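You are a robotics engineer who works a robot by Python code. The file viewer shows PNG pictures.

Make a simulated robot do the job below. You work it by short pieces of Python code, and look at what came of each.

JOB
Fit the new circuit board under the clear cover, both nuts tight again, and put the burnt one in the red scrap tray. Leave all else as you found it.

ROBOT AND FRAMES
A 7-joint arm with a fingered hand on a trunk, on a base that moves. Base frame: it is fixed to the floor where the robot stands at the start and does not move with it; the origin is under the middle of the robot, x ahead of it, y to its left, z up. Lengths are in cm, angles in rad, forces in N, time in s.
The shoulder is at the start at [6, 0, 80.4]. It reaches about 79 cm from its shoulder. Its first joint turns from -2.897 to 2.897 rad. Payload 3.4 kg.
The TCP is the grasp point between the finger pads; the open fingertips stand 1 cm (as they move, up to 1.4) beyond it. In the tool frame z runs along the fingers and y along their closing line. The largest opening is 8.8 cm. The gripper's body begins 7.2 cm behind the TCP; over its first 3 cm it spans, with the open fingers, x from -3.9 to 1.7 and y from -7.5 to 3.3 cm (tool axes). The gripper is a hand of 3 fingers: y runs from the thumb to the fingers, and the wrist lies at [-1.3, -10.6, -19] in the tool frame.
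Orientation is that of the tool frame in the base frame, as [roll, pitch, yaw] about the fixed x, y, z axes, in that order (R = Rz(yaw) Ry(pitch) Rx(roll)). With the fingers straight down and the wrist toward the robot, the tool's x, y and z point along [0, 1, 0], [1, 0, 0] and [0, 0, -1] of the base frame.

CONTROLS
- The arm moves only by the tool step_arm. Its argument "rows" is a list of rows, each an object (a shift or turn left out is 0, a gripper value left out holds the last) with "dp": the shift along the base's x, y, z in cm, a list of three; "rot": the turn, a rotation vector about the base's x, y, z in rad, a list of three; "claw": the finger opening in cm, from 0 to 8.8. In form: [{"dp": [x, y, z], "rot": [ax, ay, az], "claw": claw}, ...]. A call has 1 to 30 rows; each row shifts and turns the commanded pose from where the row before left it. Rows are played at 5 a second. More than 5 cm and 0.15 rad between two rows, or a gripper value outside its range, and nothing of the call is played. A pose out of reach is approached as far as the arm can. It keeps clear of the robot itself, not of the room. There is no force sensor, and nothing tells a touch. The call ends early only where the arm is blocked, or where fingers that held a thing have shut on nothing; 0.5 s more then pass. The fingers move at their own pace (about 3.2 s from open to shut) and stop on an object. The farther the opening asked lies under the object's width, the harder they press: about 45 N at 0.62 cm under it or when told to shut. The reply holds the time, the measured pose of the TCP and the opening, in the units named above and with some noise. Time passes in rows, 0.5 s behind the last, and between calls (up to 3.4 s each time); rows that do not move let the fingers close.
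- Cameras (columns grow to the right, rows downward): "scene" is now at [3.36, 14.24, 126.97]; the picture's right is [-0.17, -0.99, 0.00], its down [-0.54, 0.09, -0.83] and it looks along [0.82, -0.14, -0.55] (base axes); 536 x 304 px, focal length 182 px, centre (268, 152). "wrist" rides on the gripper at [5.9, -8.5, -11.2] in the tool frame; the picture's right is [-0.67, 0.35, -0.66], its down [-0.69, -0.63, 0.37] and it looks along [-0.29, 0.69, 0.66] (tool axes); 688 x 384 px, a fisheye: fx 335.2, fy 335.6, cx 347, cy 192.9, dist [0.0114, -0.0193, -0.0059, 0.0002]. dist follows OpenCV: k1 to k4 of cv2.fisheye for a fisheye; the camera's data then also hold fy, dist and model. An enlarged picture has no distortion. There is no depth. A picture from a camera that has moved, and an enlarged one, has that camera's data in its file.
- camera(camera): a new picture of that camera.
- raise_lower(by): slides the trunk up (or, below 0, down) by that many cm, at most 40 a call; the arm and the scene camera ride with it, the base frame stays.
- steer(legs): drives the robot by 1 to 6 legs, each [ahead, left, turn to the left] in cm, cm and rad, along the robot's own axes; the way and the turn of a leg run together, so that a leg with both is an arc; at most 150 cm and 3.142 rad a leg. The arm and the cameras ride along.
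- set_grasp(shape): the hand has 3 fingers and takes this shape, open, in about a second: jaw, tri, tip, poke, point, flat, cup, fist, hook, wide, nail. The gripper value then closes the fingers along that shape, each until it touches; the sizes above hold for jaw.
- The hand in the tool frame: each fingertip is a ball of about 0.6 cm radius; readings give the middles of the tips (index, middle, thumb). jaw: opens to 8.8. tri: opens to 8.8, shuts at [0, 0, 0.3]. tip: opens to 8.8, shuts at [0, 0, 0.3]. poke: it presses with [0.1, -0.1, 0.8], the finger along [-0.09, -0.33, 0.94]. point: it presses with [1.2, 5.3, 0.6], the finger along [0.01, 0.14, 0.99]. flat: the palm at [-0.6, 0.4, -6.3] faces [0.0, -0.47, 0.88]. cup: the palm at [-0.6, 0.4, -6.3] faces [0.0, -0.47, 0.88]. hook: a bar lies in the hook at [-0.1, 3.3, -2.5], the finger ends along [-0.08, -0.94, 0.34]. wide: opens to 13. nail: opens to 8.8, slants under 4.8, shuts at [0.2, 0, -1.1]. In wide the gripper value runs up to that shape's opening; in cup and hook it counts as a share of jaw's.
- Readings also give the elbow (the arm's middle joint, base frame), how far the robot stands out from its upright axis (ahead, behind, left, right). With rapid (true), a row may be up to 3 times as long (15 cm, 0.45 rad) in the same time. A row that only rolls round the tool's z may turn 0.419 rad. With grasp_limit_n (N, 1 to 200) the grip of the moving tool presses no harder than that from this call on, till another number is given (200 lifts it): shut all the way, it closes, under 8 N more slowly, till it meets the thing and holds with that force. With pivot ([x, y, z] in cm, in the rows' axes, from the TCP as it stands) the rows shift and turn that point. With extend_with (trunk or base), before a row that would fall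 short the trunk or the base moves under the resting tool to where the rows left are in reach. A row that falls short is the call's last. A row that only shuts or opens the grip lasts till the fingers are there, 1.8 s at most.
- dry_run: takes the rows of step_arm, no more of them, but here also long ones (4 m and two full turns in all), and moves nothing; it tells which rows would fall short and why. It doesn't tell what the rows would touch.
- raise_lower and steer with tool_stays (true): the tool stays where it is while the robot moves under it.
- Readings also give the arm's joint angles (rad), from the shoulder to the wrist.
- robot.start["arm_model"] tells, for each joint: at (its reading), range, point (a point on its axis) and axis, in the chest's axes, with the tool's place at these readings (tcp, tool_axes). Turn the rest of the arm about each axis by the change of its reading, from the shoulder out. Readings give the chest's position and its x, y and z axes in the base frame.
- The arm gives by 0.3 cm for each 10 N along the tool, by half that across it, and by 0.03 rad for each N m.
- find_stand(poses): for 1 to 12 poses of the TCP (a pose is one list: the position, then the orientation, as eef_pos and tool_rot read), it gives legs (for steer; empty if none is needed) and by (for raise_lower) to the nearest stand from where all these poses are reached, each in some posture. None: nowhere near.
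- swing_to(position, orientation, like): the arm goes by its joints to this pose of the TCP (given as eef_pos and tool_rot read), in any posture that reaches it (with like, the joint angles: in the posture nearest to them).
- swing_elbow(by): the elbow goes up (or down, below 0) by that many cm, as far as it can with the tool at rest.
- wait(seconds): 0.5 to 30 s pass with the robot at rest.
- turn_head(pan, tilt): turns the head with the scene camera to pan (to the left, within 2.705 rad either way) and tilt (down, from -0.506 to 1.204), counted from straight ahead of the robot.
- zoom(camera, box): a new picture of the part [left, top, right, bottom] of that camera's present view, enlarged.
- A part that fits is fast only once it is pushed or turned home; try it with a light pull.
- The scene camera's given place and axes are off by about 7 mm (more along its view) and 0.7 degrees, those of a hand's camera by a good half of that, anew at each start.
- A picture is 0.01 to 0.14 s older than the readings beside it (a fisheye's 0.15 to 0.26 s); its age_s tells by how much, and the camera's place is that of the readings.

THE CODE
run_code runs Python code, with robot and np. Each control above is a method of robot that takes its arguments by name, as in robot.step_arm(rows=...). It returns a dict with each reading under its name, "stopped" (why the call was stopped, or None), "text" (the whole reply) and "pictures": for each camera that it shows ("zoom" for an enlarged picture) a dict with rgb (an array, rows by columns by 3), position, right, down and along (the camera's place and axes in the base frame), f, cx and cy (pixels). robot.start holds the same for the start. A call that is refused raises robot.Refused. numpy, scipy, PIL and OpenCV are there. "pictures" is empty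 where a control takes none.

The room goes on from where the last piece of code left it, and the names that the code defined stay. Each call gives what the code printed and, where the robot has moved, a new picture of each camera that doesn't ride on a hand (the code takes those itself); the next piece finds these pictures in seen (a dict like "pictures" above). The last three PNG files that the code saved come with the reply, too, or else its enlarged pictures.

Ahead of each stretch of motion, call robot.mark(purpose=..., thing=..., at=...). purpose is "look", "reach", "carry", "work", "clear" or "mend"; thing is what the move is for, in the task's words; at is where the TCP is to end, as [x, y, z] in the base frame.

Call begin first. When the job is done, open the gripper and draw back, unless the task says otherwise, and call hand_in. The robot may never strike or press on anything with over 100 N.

Request:
begin()

```text
The code runs in /workdir/runs/start0.
clock: 0.0
eef_pos: [44.03, -12.37, 93.89]
tool_rot: [-3.14, 0.0, 1.571]
finger_gap: 8.77
shape: jaw
fingertips: [[0.51, 4.89, 0.19], [-0.9, 4.98, 0.26], [0.09, -4.92, 0.13]]
joint angles: [0.127, -0.133, -0.298, 1.606, 0.248, 1.079, -0.487]
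elbow: [5.65, -0.96, 106.53]
trunk travel left (down, up): [-27.7, 31.3]
robot x, y, heading: [-0.37, 0.26, -0.001]
stands out: [50.4, 24.5, 23.9, 23.7]
chest position: [-0.17, 0.07, 80.43]
chest axes: [[1.0, 0.0, 0.0005], [0.0, 1.0, -0.0004], [-0.0005, 0.0004, 1.0]]
head pan, tilt: [-0.169, 0.585]
at 0 s; pictures: scene
```

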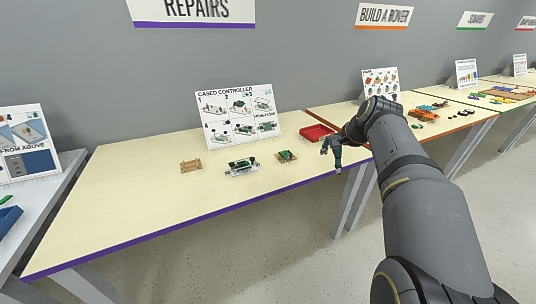

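```python
print(robot.start.keys())
print(robot.start['arm_model'])
from PIL import Image
def save(p,name):
    Image.fromarray(p['rgb']).save(name)
r=robot.zoom(camera='scene',box=[190,78,290,153]); p=r['pictures']['zoom']; save(p,'a.png'); print({k:v for k,v in p.items() if k!='rgb'},p['rgb'].shape)
r=robot.zoom(camera='scene',box=[170,115,340,190]); save(r['pictures']['zoom'],'b.png')
r=robot.zoom(camera='scene',box=[215,145,275,185]); save(r['pictures']['zoom'],'c.png')
print(r['text'])
```

```text
dict_keys(['stopped', 'text', 'clock', 'eef_pos', 'tool_rot', 'finger_gap', 'shape', 'fingertips', 'joint angles', 'elbow', 'trunk travel left (down, up)', 'robot x, y, heading', 'stands out', 'chest position', 'chest axes', 'head pan, tilt', 'pictures', 'arm_model'])
{'at': [0.12776, -0.1323, -0.29775, 1.60483, 0.24731, 1.07949, -0.48607], 'range': [[-2.86234, 2.86234], [-1.46608, 2.05949], [-2.56563, 2.56563], [0.03491, 2.56563], [-2.86234, 2.86234], [-2.00713, 2.00713], [-3.00197, 3.00197]], 'point': [[6.04, -0.02, -15.32], [6.04, -0.03, 0.03], [5.03, 0.1, 7.78], [5.74, -1.01, 26.27], [14.41, -5.1, 30.59], [33.56, -13.8, 32.53], [37.77, -13.8, 26.93]], 'axis': [[-0.0005, 0.0004, -1.0], [0.1275, 0.9918, 0.0003], [-0.1303, 0.0165, 0.9913], [0.4103, 0.9111, 0.0388], [0.9065, -0.4121, 0.0916], [0.3734, 0.884, 0.2813], [0.6013, 0.0002, -0.799]], 'slides': [False, False, False, False, False, False, False], 'tcp': [44.14, -12.53, 13.54], 'tool_axes': [[0.0001, 1.0, 0.0004], [1.0, -0.0001, -0.0006], [-0.0006, 0.0004, -1.0]]}
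{'position': array([  3.36,  14.24, 126.97]), 'right': array([-1.676e-01, -9.858e-01,  3.000e-04]), 'down': array([-0.5443,  0.0923, -0.8338]), 'along': array([ 0.822 , -0.1399, -0.552 ]), 'f': 737.7, 'cx': 381.5, 'cy': 299.9, 'age_s': 0.043} (304, 536, 3)
7.60 times; it has an f, cx and cy of its own
at 0 s; pictures: a.png, b.png, c.png
```

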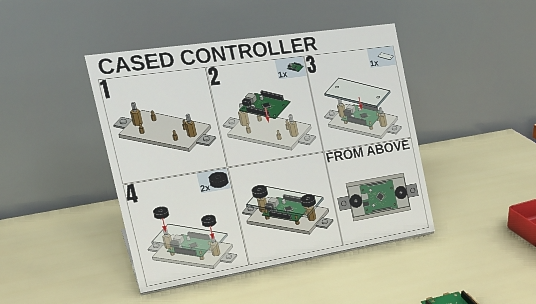

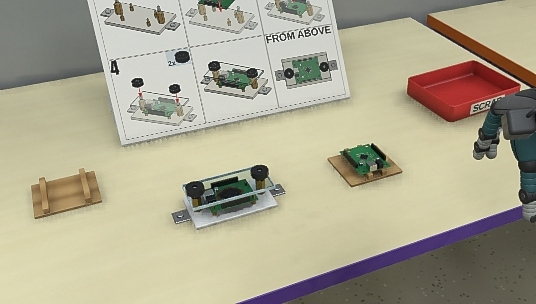

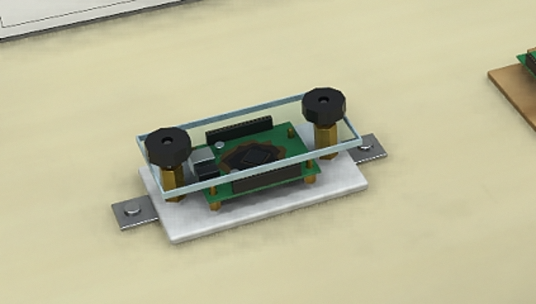

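```python
def Z(box,cam='scene',name=None,up=2):
    r=robot.zoom(camera=cam,box=box); p=r['pictures']['zoom']
    if name:
        im=Image.fromarray(p['rgb']); im=im.resize((im.width*up,im.height*up),Image.LANCZOS); im.save(name)
    return p
za=Z([195,88,255,122],name='a.png')
zb=Z([225,112,285,146],name='b.png')
zc=Z([265,145,309,170],name='c.png')
```

```text
at 0 s; pictures: a.png, b.png, c.png
```

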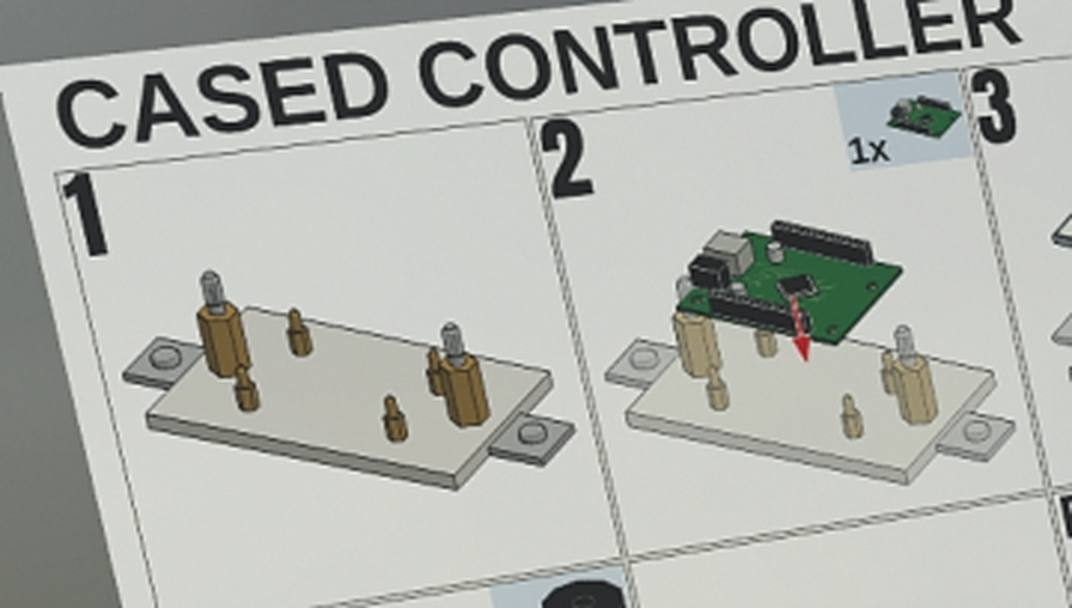

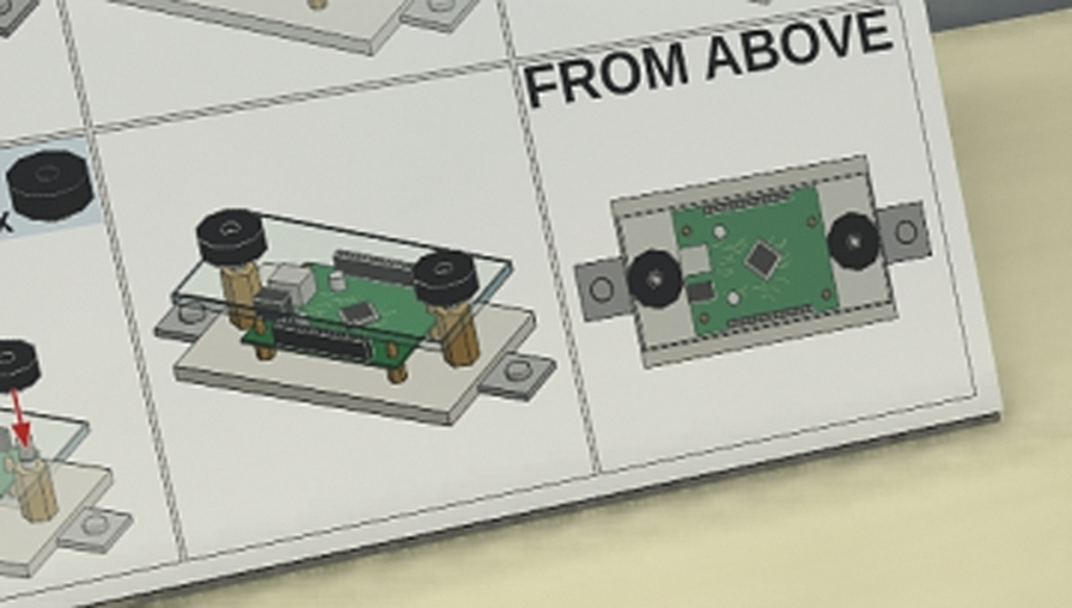

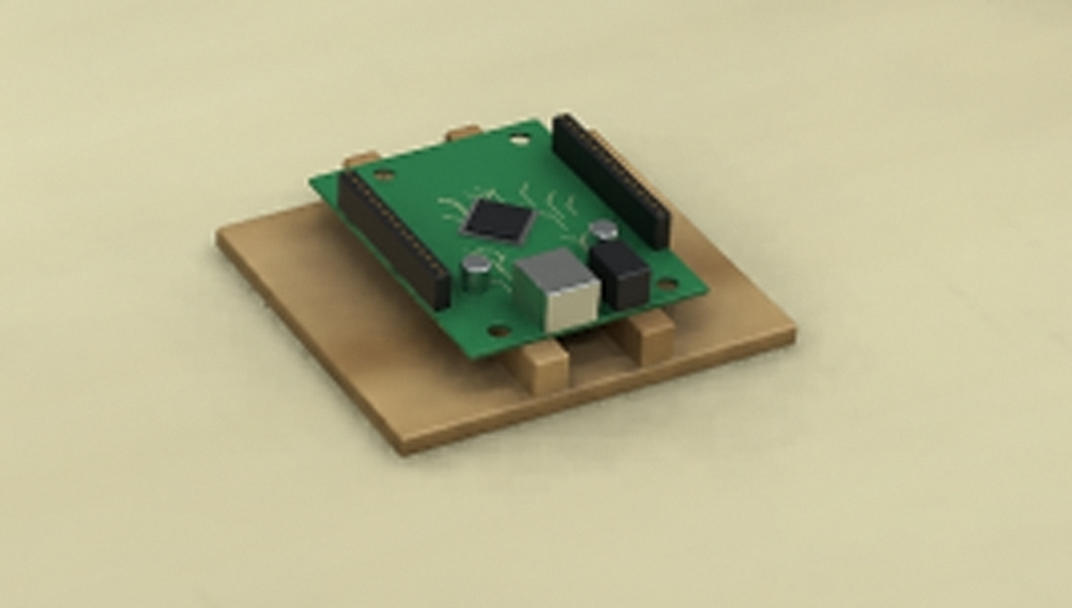

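```python
r=robot.camera(camera='wrist'); w0=r['pictures']['wrist']; save(w0,'a.png'); print({k:v for k,v in w0.items() if k!='rgb'})
zd=Z([169,153,213,178],name='b.png')
ze=Z([220,153,264,178],name='c.png')
s0=robot.start['pictures']['scene']; print({k:v for k,v in s0.items() if k!='rgb'})
for z in (zc,zd,ze): print({k:v for k,v in z.items() if k!='rgb'})
```

```text
{'position': array([ 35.63,  -6.7 , 105.05]), 'right': array([ 0.3496, -0.6684,  0.6566]), 'down': array([-0.63  , -0.6864, -0.3633]), 'along': array([ 0.6934, -0.2867, -0.6611]), 'f': 335.2, 'cx': 347.0, 'cy': 192.9, 'fy': 335.6, 'dist': array([ 0.0114, -0.0193, -0.0059,  0.0002]), 'model': 'fisheye', 'age_s': 0.223}
{'position': array([  3.36,  14.24, 126.97]), 'right': array([-1.676e-01, -9.858e-01,  3.000e-04]), 'down': array([-0.5443,  0.0923, -0.8338]), 'along': array([ 0.822 , -0.1399, -0.552 ]), 'f': 182.0, 'cx': 268.0, 'cy': 152.0, 'age_s': 0.043}
{'position': array([  3.36,  14.24, 126.97]), 'right': array([-1.676e-01, -9.858e-01,  3.000e-04]), 'down': array([-0.5443,  0.0923, -0.8338]), 'along': array([ 0.822 , -0.1399, -0.552 ]), 'f': 2213.2, 'cx': 37.0, 'cy': 85.1, 'age_s': 0.043}
{'position': array([  3.36,  14.24, 126.97]), 'right': array([-1.676e-01, -9.858e-01,  3.000e-04]), 'down': array([-0.5443,  0.0923, -0.8338]), 'along': array([ 0.822 , -0.1399, -0.552 ]), 'f': 2213.2, 'cx': 1204.3, 'cy': -12.2, 'age_s': 0.043}
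{'position': array([  3.36,  14.24, 126.97]), 'right': array([-1.676e-01, -9.858e-01,  3.000e-04]), 'down': array([-0.5443,  0.0923, -0.8338]), 'along': array([ 0.822 , -0.1399, -0.552 ]), 'f': 2213.2, 'cx': 584.2, 'cy': -12.2, 'age_s': 0.043}
at 0 s; pictures: a.png, b.png, c.png
```

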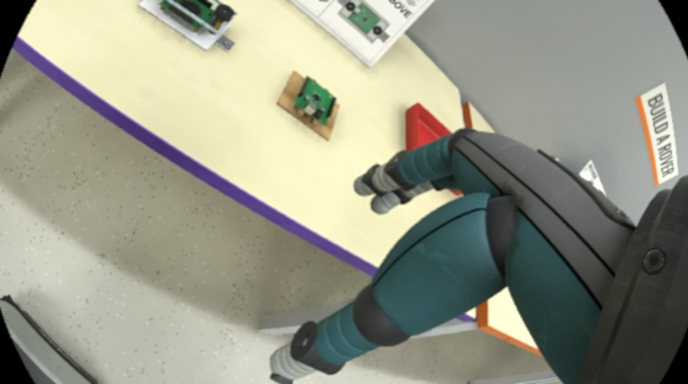

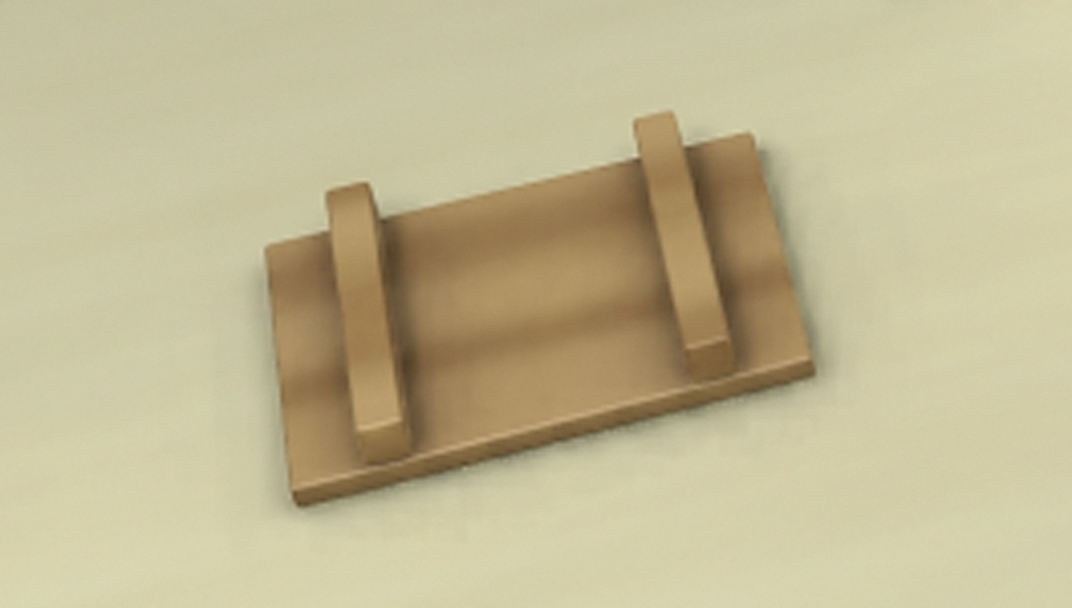

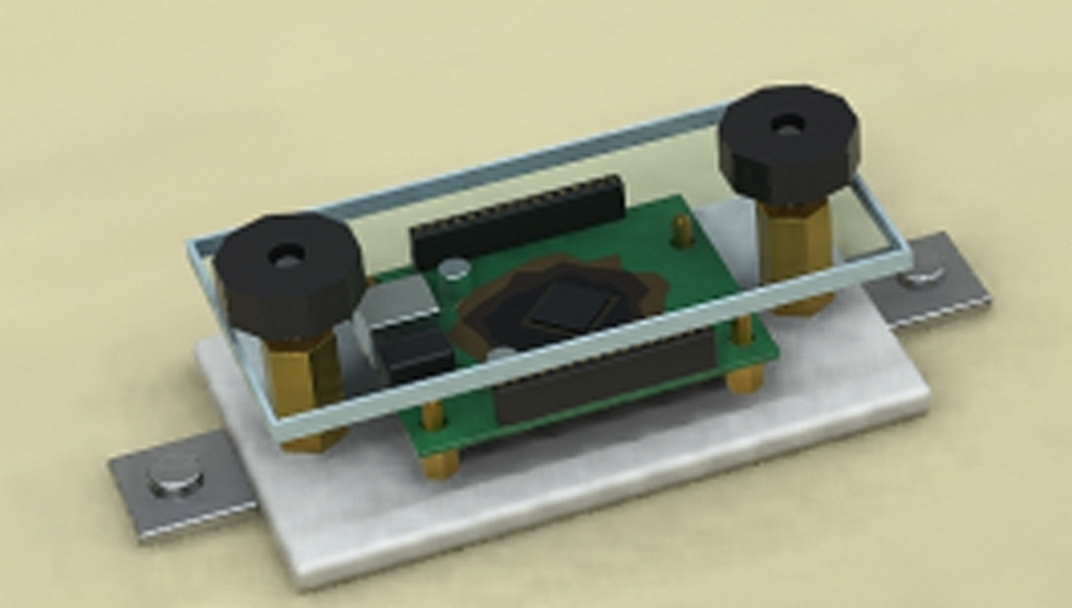

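```python
wa=Z([250,65,370,145],cam='wrist',name='a.png')
wb=Z([130,0,250,68],cam='wrist',name='b.png')
for z in (wa,wb): print({k:v for k,v in z.items() if k!='rgb'},z['rgb'].shape)
zt=Z([288,115,348,149],name='c.png')
```

```text
{'position': array([ 35.63,  -6.7 , 105.05]), 'right': array([ 0.3496, -0.6684,  0.6566]), 'down': array([-0.63  , -0.6864, -0.3633]), 'along': array([ 0.6934, -0.2867, -0.6611]), 'f': 1784.4, 'cx': 558.7, 'cy': 840.1, 'age_s': 0.223} (688, 688, 3)
{'position': array([ 35.63,  -6.7 , 105.05]), 'right': array([ 0.3496, -0.6684,  0.6566]), 'down': array([-0.63  , -0.6864, -0.3633]), 'along': array([ 0.6934, -0.2867, -0.6611]), 'f': 1198.4, 'cx': 1062.1, 'cy': 1055.9, 'age_s': 0.223} (688, 688, 3)
at 0 s; pictures: a.png, b.png, c.png
```

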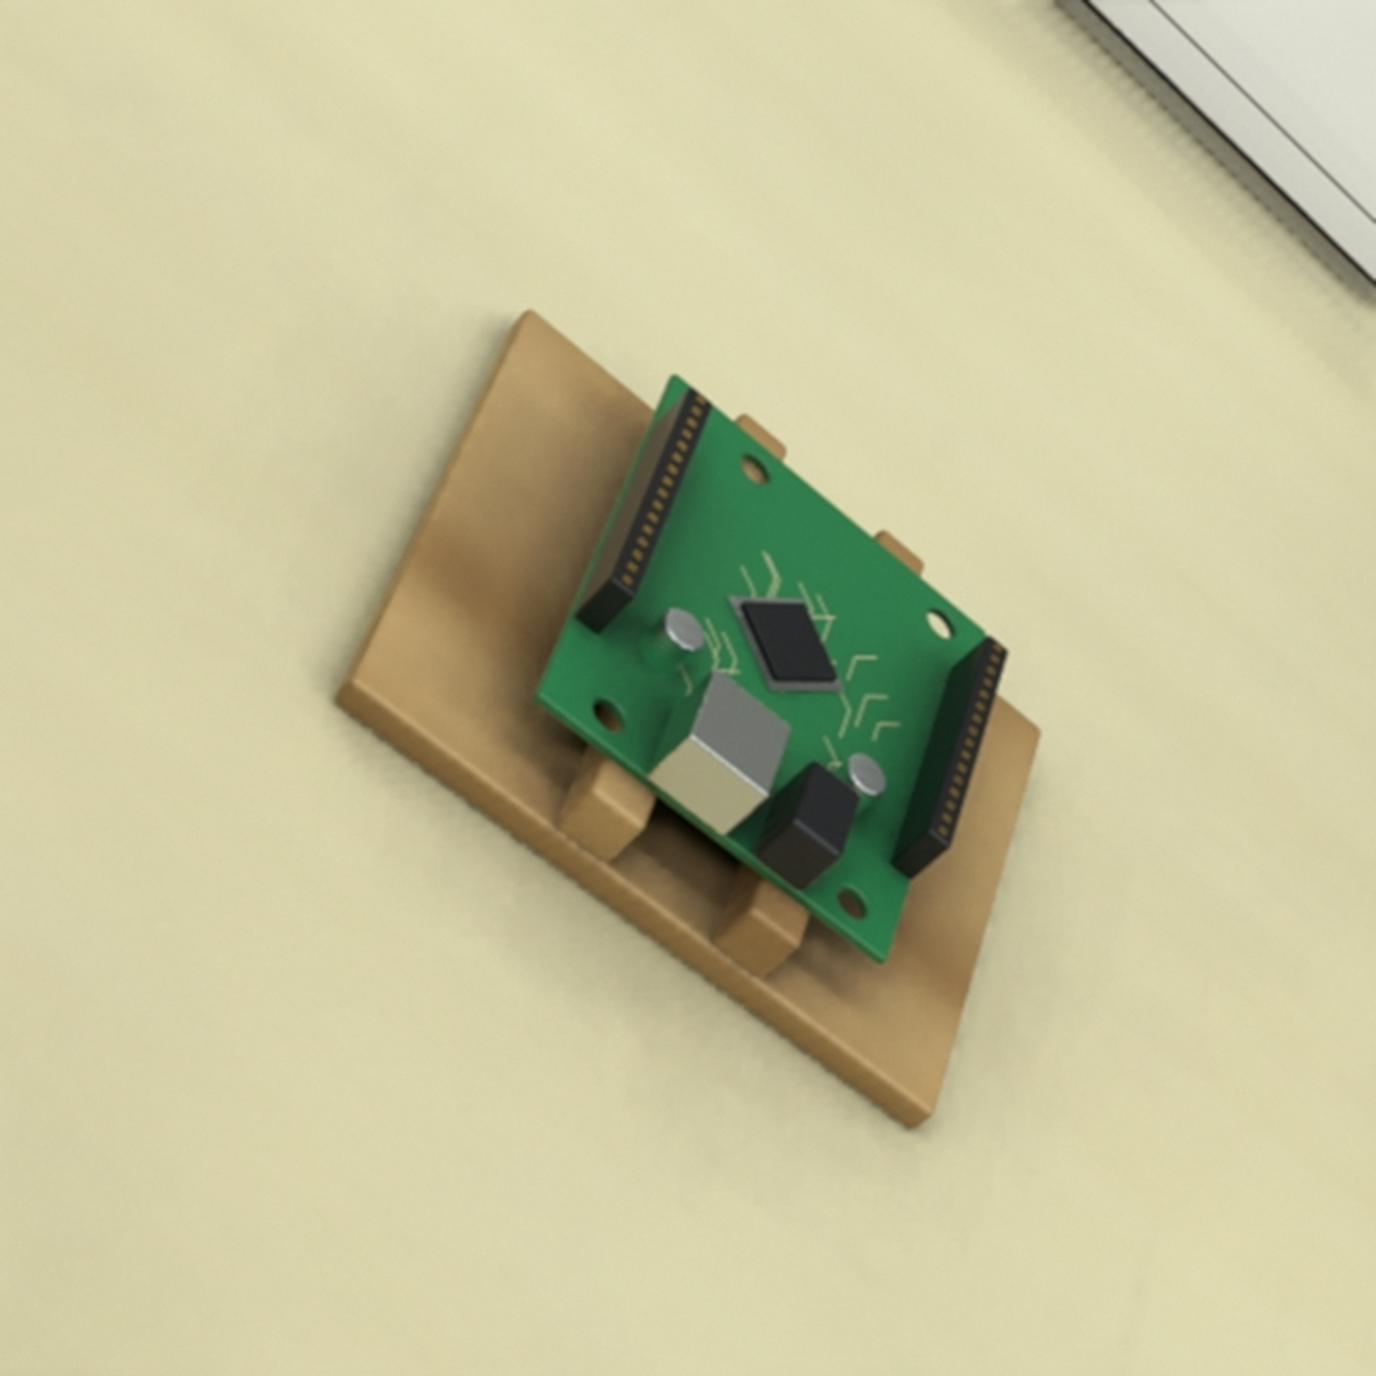

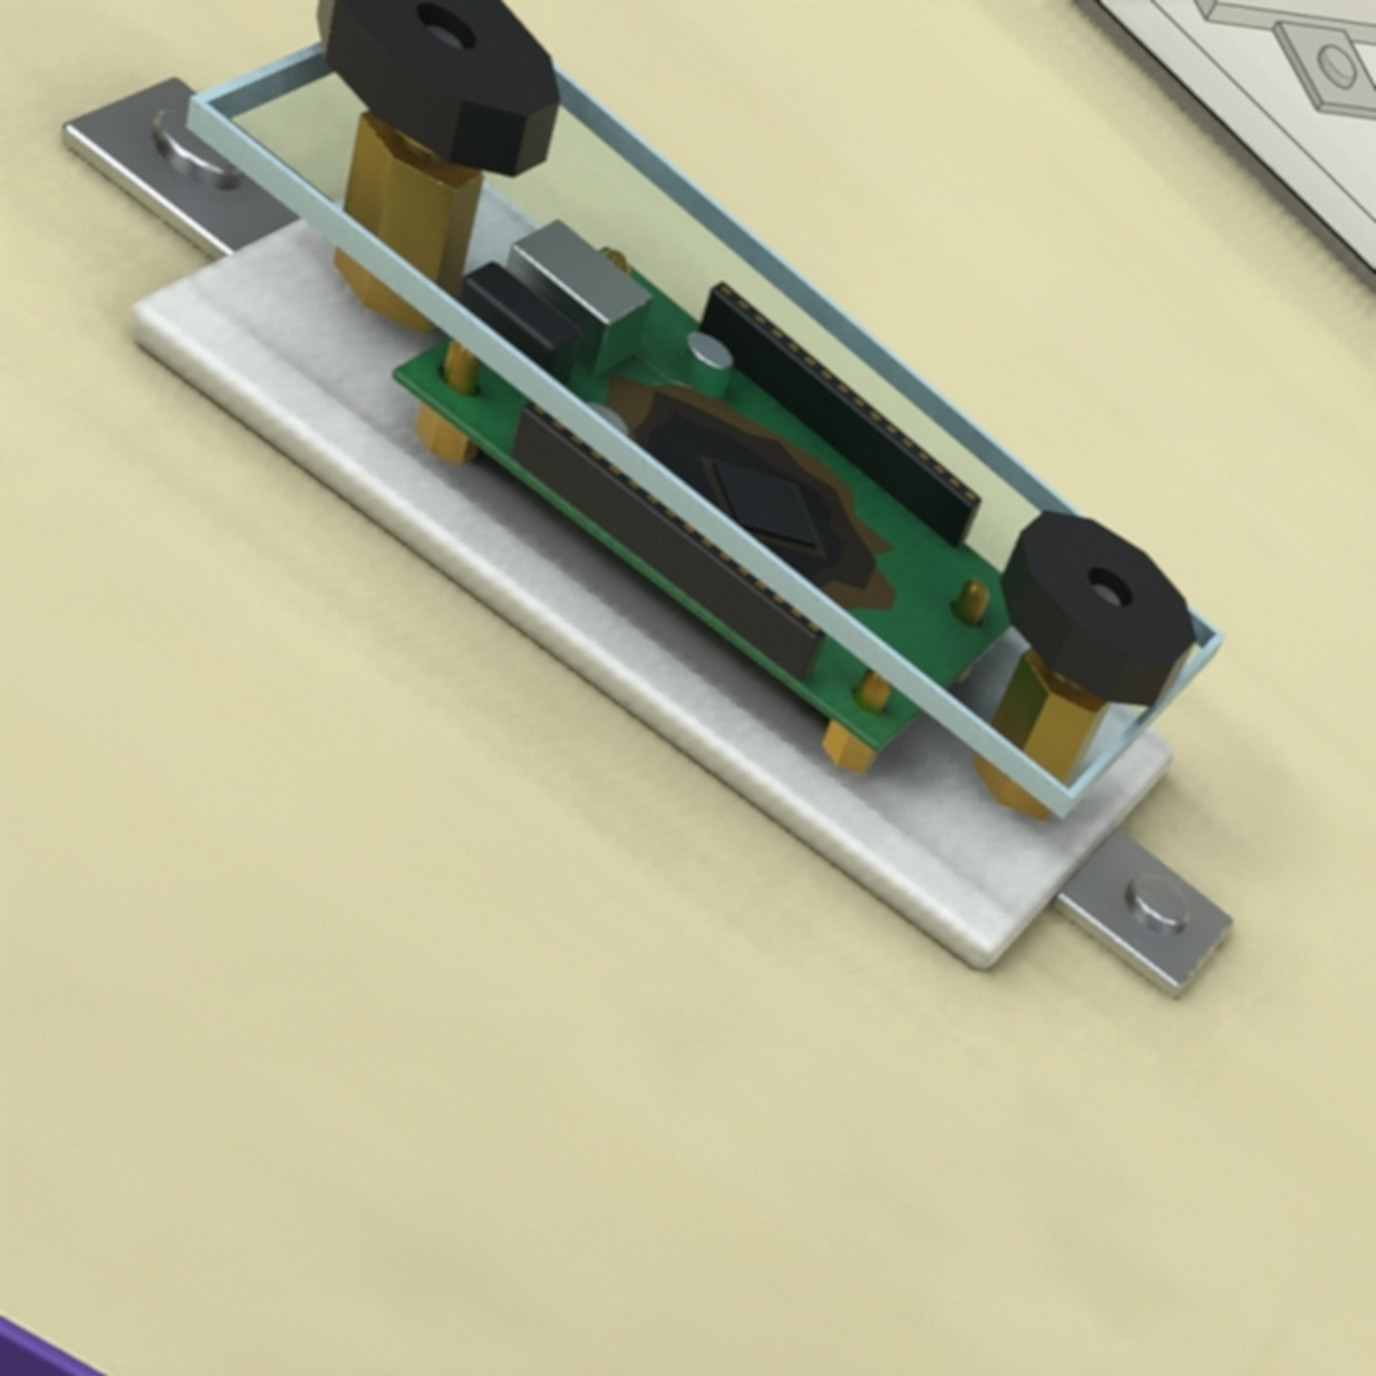

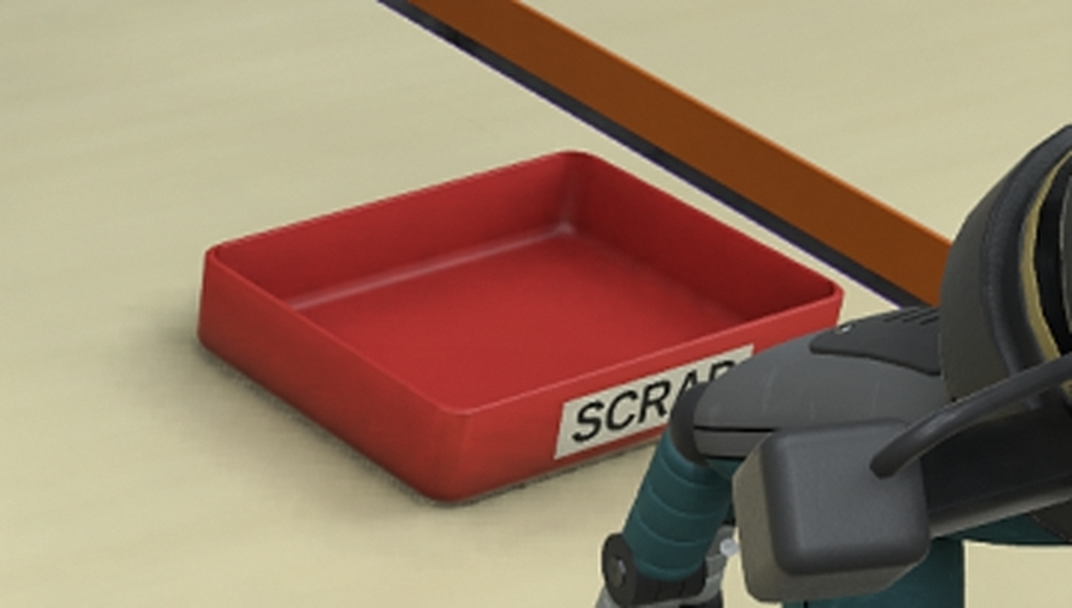

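```python
import cv2
from scipy.spatial.transform import Rotation as Rot
np.set_printoptions(precision=3,suppress=True,linewidth=160)
def Rc(p): return np.array([p['right'],p['down'],p['along']]).T
def ray(p,uv,up=2):
    u,v=uv[0]/up,uv[1]/up
    if p.get('model')=='fisheye':
        K=np.array([[p['f'],0,p['cx']],[0,p['fy'],p['cy']],[0,0,1]])
        x,y=cv2.fisheye.undistortPoints(np.array([[[u,v]]],float),K,np.array(p['dist']))[0,0]
    else: x,y=(u-p['cx'])/p['f'],(v-p['cy'])/p['f']
    d=Rc(p)@np.array([x,y,1]); return np.array(p['position'],float),d/np.linalg.norm(d)
def tri(*obs):
    A=np.zeros((3,3));b=np.zeros(3);rs=[ray(*o) for o in obs]
    for o,d in rs:
        M=np.eye(3)-np.outer(d,d);A+=M;b+=M@o
    X=np.linalg.solve(A,b)
    return X,[round(float(np.linalg.norm(np.cross(X-o,d))),2) for o,d in rs]
def onz(p,uv,z,up=2):
    o,d=ray(p,uv,up); return o+d*(z-o[2])/d[2]
for n,a,b in [('cr NL',(403,443),(352,680)),('cr NR',(797,327),(932,1108)),('cr FL',(217,230),(528,311)),('holeNL',(498,330),(608,714)),('holeNR',(668,284),(852,903)),('holeFL',(384,175),(755,469)),('holeFR',(519,138),(940,624)),('bNL',(470,355),(540,693)),('bNR',(708,290),(886,958)),('bFL',(309,181),(674,375))]:
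    print(n,*tri((zc,a),(wa,b)))
for n,a,b in [('nutL',(287,256),(446,26)),('nutR',(787,124),(1109,586)),('covNL',(278,423),(195,97)),('covNR',(912,250),(1070,795)),('covFR',None,None),('baseNL',(300,577),(137,305)),('baseNR',(929,395),(988,950)),('scrR',(922,265),(1157,900)),('pcbNL',(417,452),(394,375)),('pcbNR',(779,352),(878,746)),('hNL',(432,422),(461,383)),('hNR',(742,336),(871,700)),('hFR',(681,241),(970,614))]:
    if a: print(n,*tri((ze,a),(wb,b)))
```

```text
cr NL [72.591 -4.372 72.829] [0.25, 0.25]
cr NR [ 77.031 -14.173  71.404] [0.26, 0.26]
cr FL [81.15  -2.184 72.592] [0.19, 0.19]
holeNL [75.068 -6.918 73.572] [0.26, 0.26]
holeNR [ 76.965 -11.137  72.946] [0.24, 0.24]
holeFL [81.541 -5.952 73.4  ] [0.15, 0.15]
holeFR [83.319 -9.475 72.829] [0.16, 0.16]
bNL [74.234 -6.116 73.634] [0.25, 0.25]
bNR [ 77.02  -12.054  72.661] [0.23, 0.23]
bFL [81.378 -4.238 73.543] [0.15, 0.15]
nutL [68.883 19.201 78.452] [0.19, 0.19]
nutR [71.912  9.876 78.145] [0.19, 0.19]
covNL [65.485 19.475 77.316] [0.22, 0.22]
covNR [69.197  7.84  76.894] [0.21, 0.21]
baseNL [64.944 19.42  74.244] [0.2, 0.2]
baseNR [68.63   7.658 73.831] [0.24, 0.24]
scrR [72.647  7.308 73.833] [0.26, 0.26]
pcbNL [66.674 17.188 75.29 ] [0.29, 0.29]
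pcbNR [68.722 10.441 75.147] [0.25, 0.25]
hNL [67.517 16.901 75.3  ] [0.26, 0.26]
hNR [69.284 11.089 75.193] [0.24, 0.24]
hFR [72.722 11.998 75.023] [0.21, 0.21]
at 0 s; pictures: none, as the robot has not moved
```

```python
zT=73.3
for n,uv in [('edge L',(21,277)),('edge mid',(200,217)),('edge R',(330,173)),('far L',(97,146)),('far R',(303,109))]:
    print(n,onz(s0,uv,zT,1))
for n,uv in [('rest NL',(298,505)),('rest NR',(815,374))]: print(n,onz(zd,uv,zT))
for n,uv in [('rest FL',(266,247)),('rest FR',(750,132))]: print(n,onz(zd,uv,zT+.5))
for n,uv in [('tray NL',(445,503)),('tray FL',(198,340))]: print(n,onz(zt,uv,zT))
for n,uv in [('tray NL',(462,415)),('tray FL',(207,250)),('FR',(575,151)),('NR',(843,290))]: print(n,onz(zt,uv,zT+3.3))
print('card',onz(s0,(208,151),zT,1),onz(s0,(281,136),zT,1))
zz=Z([0,130,400,304],name='a.png')
print(robot.start['text'])
print([m for m in dir(robot) if not m.startswith('_')])
```

```text
edge L [35.59  74.412 73.3  ]
edge mid [46.947 30.746 73.3  ]
edge R [ 61.501 -24.273  73.3  ]
far L [105.364  94.345  73.3  ]
far R [142.223 -38.876  73.3  ]
rest NL [72.258 42.331 73.3  ]
rest NR [74.676 33.351 73.3  ]
rest FL [80.017 44.465 73.8  ]
rest FR [82.494 35.519 73.8  ]
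tray NL [ 88.084 -26.45   73.3  ]
tray FL [100.195 -22.039  73.3  ]
tray NL [ 87.973 -26.5    76.6  ]
tray FL [100.586 -22.165  76.6  ]
FR [106.169 -38.045  76.6  ]
NR [ 94.061 -42.493  76.6  ]
card [89.645 32.333 73.3  ] [ 99.547 -10.251  73.3  ]
clock: 0.0
eef_pos: [44.03, -12.37, 93.89]
tool_rot: [-3.14, 0.0, 1.571]
finger_gap: 8.77
shape: jaw
fingertips: [[0.51, 4.89, 0.19], [-0.9, 4.98, 0.26], [0.09, -4.92, 0.13]]
joint angles: [0.127, -0.133, -0.298, 1.606, 0.248, 1.079, -0.487]
elbow: [5.65, -0.96, 106.53]
trunk travel left (down, up): [-27.7, 31.3]
robot x, y, heading: [-0.37, 0.26, -0.001]
stands out: [50.4, 24.5, 23.9, 23.7]
chest position: [-0.17, 0.07, 80.43]
chest axes: [[1.0, 0.0, 0.0005], [0.0, 1.0, -0.0004], [-0.0005, 0.0004, 1.0]]
head pan, tilt: [-0.169, 0.585]
['Refused', 'start']
at 0 s; pictures: a.png
```

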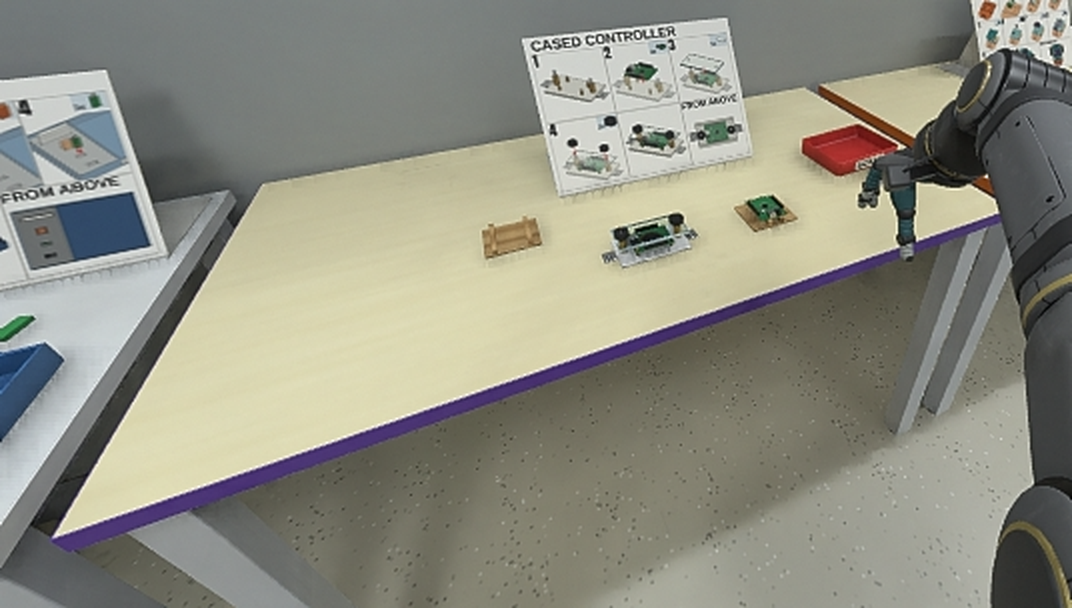

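```python
am=robot.start['arm_model']
Q0=np.array(am['at']);RG=np.array(am['range']);PT=np.array(am['point']);AX=np.array(am['axis']);AX/=np.linalg.norm(AX,axis=1)[:,None]
TCP0=np.array(am['tcp']);TA0=np.array(am['tool_axes']).T
def fk(q,full=False):
    R=np.eye(3);t=np.zeros(3);ps=[];axs=[]
    for i in range(7):
        ps.append(R@PT[i]+t);axs.append(R@AX[i])
        Ri=Rot.from_rotvec(AX[i]*(q[i]-Q0[i])).as_matrix()
        t=t+R@(PT[i]-Ri@PT[i]);R=R@Ri
    p=R@TCP0+t
    if full:
        J=np.array([np.r_[np.cross(a,p-o),a*20] for a,o in zip(axs,ps)]).T
        return p,R@TA0,J,np.array(ps)
    return p,R@TA0
def Rdown(psi): # psi: heading of tool y
    return np.array([[-np.sin(psi),np.cos(psi),0],[np.cos(psi),np.sin(psi),0],[0,0,-1]]).T
def ik(p,R,q,n=60):
    q=np.array(q,float)
    for k in range(n):
        pp,RR,J,_=fk(q,True)
        e=np.r_[p-pp,20*Rot.from_matrix(R@RR.T).as_rotvec()]
        Jp=J.T@np.linalg.inv(J@J.T+1.0*np.eye(6))
        m=(q-RG.mean(1))/(RG[:,1]-RG[:,0])*2
        dq=Jp@e+(np.eye(7)-Jp@J)@(-0.1*m**3)*(k<n-15)
        dq*=min(1,0.3/np.abs(dq).max())
        q=np.clip(q+dq,RG[:,0],RG[:,1])
    return q,np.linalg.norm(e)
print(Rdown(0))
for q4 in (0.035,0.2,0.4,0.6,2.56):
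    q=Q0.copy();q[3]=q4;ps=fk(q,True)[3];print(q4,np.linalg.norm(ps[5]-ps[1]))
for dz in (-2,-12,-22):
  for d,l in ((36,0),(42,0),(36,14),(42,14)):
    p=np.array([6+d,l,dz]);q0,e=ik(p,Rdown(0),Q0);out=[]
    for s in (1,-1):
        q=q0;a=0
        while abs(a)<4:
            q2,e=ik(p,Rdown(a+s*.2),q,25)
            if e>.1:break
            a+=s*.2;q=q2
        out.append((round(a,1),q.round(1)))
    print(dz,d,l,out)
zz=Z([0,230,200,384],cam='wrist',name='a.png',up=1)
```

```text
[[-0.  1.  0.]
 [ 1.  0.  0.]
 [ 0.  0. -1.]]
0.035 57.21080289442734
0.2 57.50074151141127
0.4 57.33176155540439
0.6 56.594324236366226
2.56 23.438140921339976
-2 36 0 [(3.2, array([ 0.5,  0.6,  0.8,  1.3, -0.3,  2. , -2.9])), (-3.2, array([-0.4,  0.6, -0.6,  1.3,  0.3,  2. ,  3. ]))]
-2 42 0 [(2.4, array([ 0.4,  0.8,  0.6,  1. ,  0.1,  1.9, -2.3])), (-2.6, array([-0.4,  0.8, -0.6,  1. ,  0. ,  2. ,  2.5]))]
-2 36 14 [(3.2, array([ 0.1,  0.7,  0.8,  1.1, -0.2,  2. , -2.6])), (-2.4, array([-0.7,  0.6, -0.3,  1.2, -0.1,  2. ,  2.8]))]
-2 42 14 [(2.6, array([ 0.1,  0.9,  0.8,  0.8, -0.1,  1.9, -2.1])), (-2.0, array([-0.7,  0.8, -0.3,  0.9, -0.2,  1.9,  2.3]))]
-12 36 0 [(3.6, array([ 0.6,  0.9,  1.1,  1.5, -0.7,  1.8, -3. ])), (-3.4, array([-0.6,  0.8, -0.9,  1.5,  0.6,  1.8,  3. ]))]
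-12 42 0 [(3.4, array([ 0.4,  1. ,  0.9,  1.1, -0.7,  2. , -3. ])), (-3.2, array([-0.5,  1.1, -0.9,  1. ,  0.6,  2. ,  2.9]))]
-12 36 14 [(3.8, array([ 0.2,  1. ,  1.1,  1.3, -0.7,  1.9, -2.9])), (-3.0, array([-0.9,  0.9, -0.9,  1.3,  0.6,  1.9,  3. ]))]
-12 42 14 [(3.2, array([ 0.1,  1.2,  0.9,  0.8, -0.5,  2. , -2.6])), (-2.6, array([-0.7,  1.1, -0.7,  0.9,  0.4,  2. ,  2.7]))]
-22 36 0 [(4.0, array([-1.1,  1.3, -1.2,  1.7, -2.5, -1.4, -1.2])), (-4.0, array([ 1. ,  1.3,  1.3,  1.6,  2.5, -1.4,  1.2]))]
-22 42 0 [(3.4, array([ 0.4,  1.2,  0.9,  1.1, -0.8,  1.8, -2.9])), (-4.0, array([ 0.8,  1.4,  1.3,  1.2,  2.4, -1.6,  1.2]))]
-22 36 14 [(4.0, array([-1.2,  1.2, -1.1,  1.4, -2.5, -1.6, -0.8])), (-3.0, array([-0.9,  1.1, -0.9,  1.3,  0.7,  1.7,  2.9]))]
-22 42 14 [(4.0, array([-1. ,  1.4, -1.2,  1. , -2.4, -1.8, -0.8])), (-2.8, array([-0.7,  1.3, -0.8,  0.8,  0.7,  1.9,  2.9]))]
at 0 s; pictures: a.png
```

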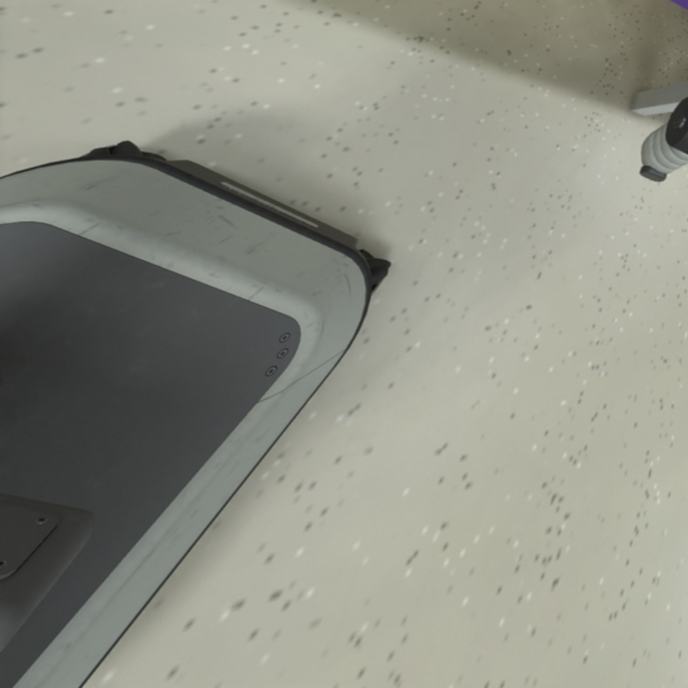

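```python
th=0.26
U=np.array([np.cos(th),np.sin(th),0]);V=np.array([-np.sin(th),np.cos(th),0])
goal=28*U-14*V
Vm=np.array([[np.sin(th)/th,-(1-np.cos(th))/th],[(1-np.cos(th))/th,np.sin(th)/th]])
leg=np.linalg.solve(Vm,goal[:2]);print(goal,leg)
end=goal+44.1*U-12.4*V+[0,0,93.9]
robot.mark(purpose='reach',thing='the cased controller',at=end.tolist())
r=robot.steer(legs=[[float(leg[0]),float(leg[1]),th]]);print(r['text'])
s1=r['pictures'].get('scene')
print(r['pictures'].keys())
r=robot.camera(camera='wrist'); w1=r['pictures']['wrist']; save(w1,'a.png')
```

```text
[30.658 -6.331  0.   ] [ 29.662 -10.281]
clock: 2.2
eef_pos: [76.38, -7.06, 93.95]
tool_rot: [3.139, 0.001, 1.832]
finger_gap: 8.75
shape: jaw
fingertips: [[0.51, 4.89, 0.19], [-0.9, 4.98, 0.26], [0.09, -4.92, 0.13]]
joint angles: [0.127, -0.131, -0.297, 1.604, 0.248, 1.079, -0.485]
elbow: [36.45, -5.87, 106.86]
trunk travel left (down, up): [-27.7, 31.3]
robot x, y, heading: [30.38, -6.03, 0.26]
stands out: [50.4, 26.8, 27.9, 24.8]
chest position: [30.54, -6.34, 80.46]
chest axes: [[0.9664, 0.2569, 0.0008], [-0.2569, 0.9664, -0.0004], [-0.0008, 0.0002, 1.0]]
head pan, tilt: [-0.169, 0.585]
dict_keys([])
at 2 s; pictures: scene, a.png
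```

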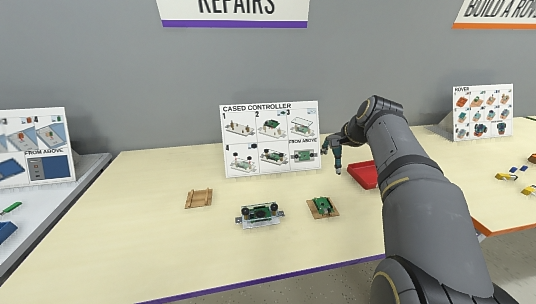

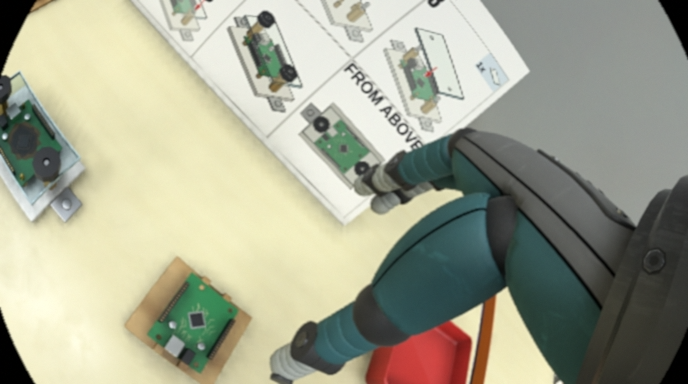

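```python
st1=r
w1b=Z([120,250,260,384],cam='wrist',name='a.png')
w1c=Z([0,70,110,230],cam='wrist',name='b.png')
s1c=Z([232,198,288,230],name='c.png')
s1b=Z([301,194,345,222]); s1r=Z([177,184,221,212]); s1t=Z([340,155,400,195])
s1=seen['scene']
for z in (w1b,w1c,s1c): print({k:v for k,v in z.items() if k!='rgb'},z['rgb'].shape)
for i in range(5):
    r=robot.camera(camera='wrist');p=r['pictures']['wrist'];print(r.keys() if i==0 else '',p['position'],p['right'],p['along'])
print(r['text'])
```

```text
{'position': array([ 66.66,  -3.59, 105.19]), 'right': array([ 0.507, -0.558,  0.657]), 'down': array([-0.433, -0.824, -0.365]), 'along': array([ 0.746, -0.099, -0.659]), 'f': 1016.4, 'cx': 960.3, 'cy': -149.1, 'age_s': 0.243} (688, 688, 3)
{'position': array([ 66.66,  -3.59, 105.19]), 'right': array([ 0.507, -0.558,  0.657]), 'down': array([-0.433, -0.824, -0.365]), 'along': array([ 0.746, -0.099, -0.659]), 'f': 294.7, 'cx': 631.7, 'cy': 631.7, 'age_s': 0.243} (688, 688, 3)
{'position': array([ 30.19,   8.29, 126.97]), 'right': array([ 0.091, -0.996,  0.   ]), 'down': array([-0.549, -0.051, -0.834]), 'along': array([ 0.831,  0.076, -0.552]), 'f': 1729.0, 'cx': 344.0, 'cy': -437.0, 'age_s': 0.03} (304, 536, 3)
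dict_keys(['stopped', 'text', 'taken', 'pictures']) [ 66.66  -3.59 105.19] [ 0.507 -0.558  0.657] [ 0.746 -0.099 -0.659]
 [ 66.66  -3.59 105.19] [ 0.507 -0.558  0.657] [ 0.746 -0.099 -0.659]
 [ 66.66  -3.59 105.19] [ 0.507 -0.558  0.657] [ 0.746 -0.099 -0.659]
 [ 66.66  -3.59 105.19] [ 0.507 -0.558  0.657] [ 0.746 -0.099 -0.659]
 [ 66.66  -3.59 105.19] [ 0.507 -0.558  0.657] [ 0.746 -0.099 -0.659]
taken
at 2 s; pictures: a.png, b.png, c.png
```

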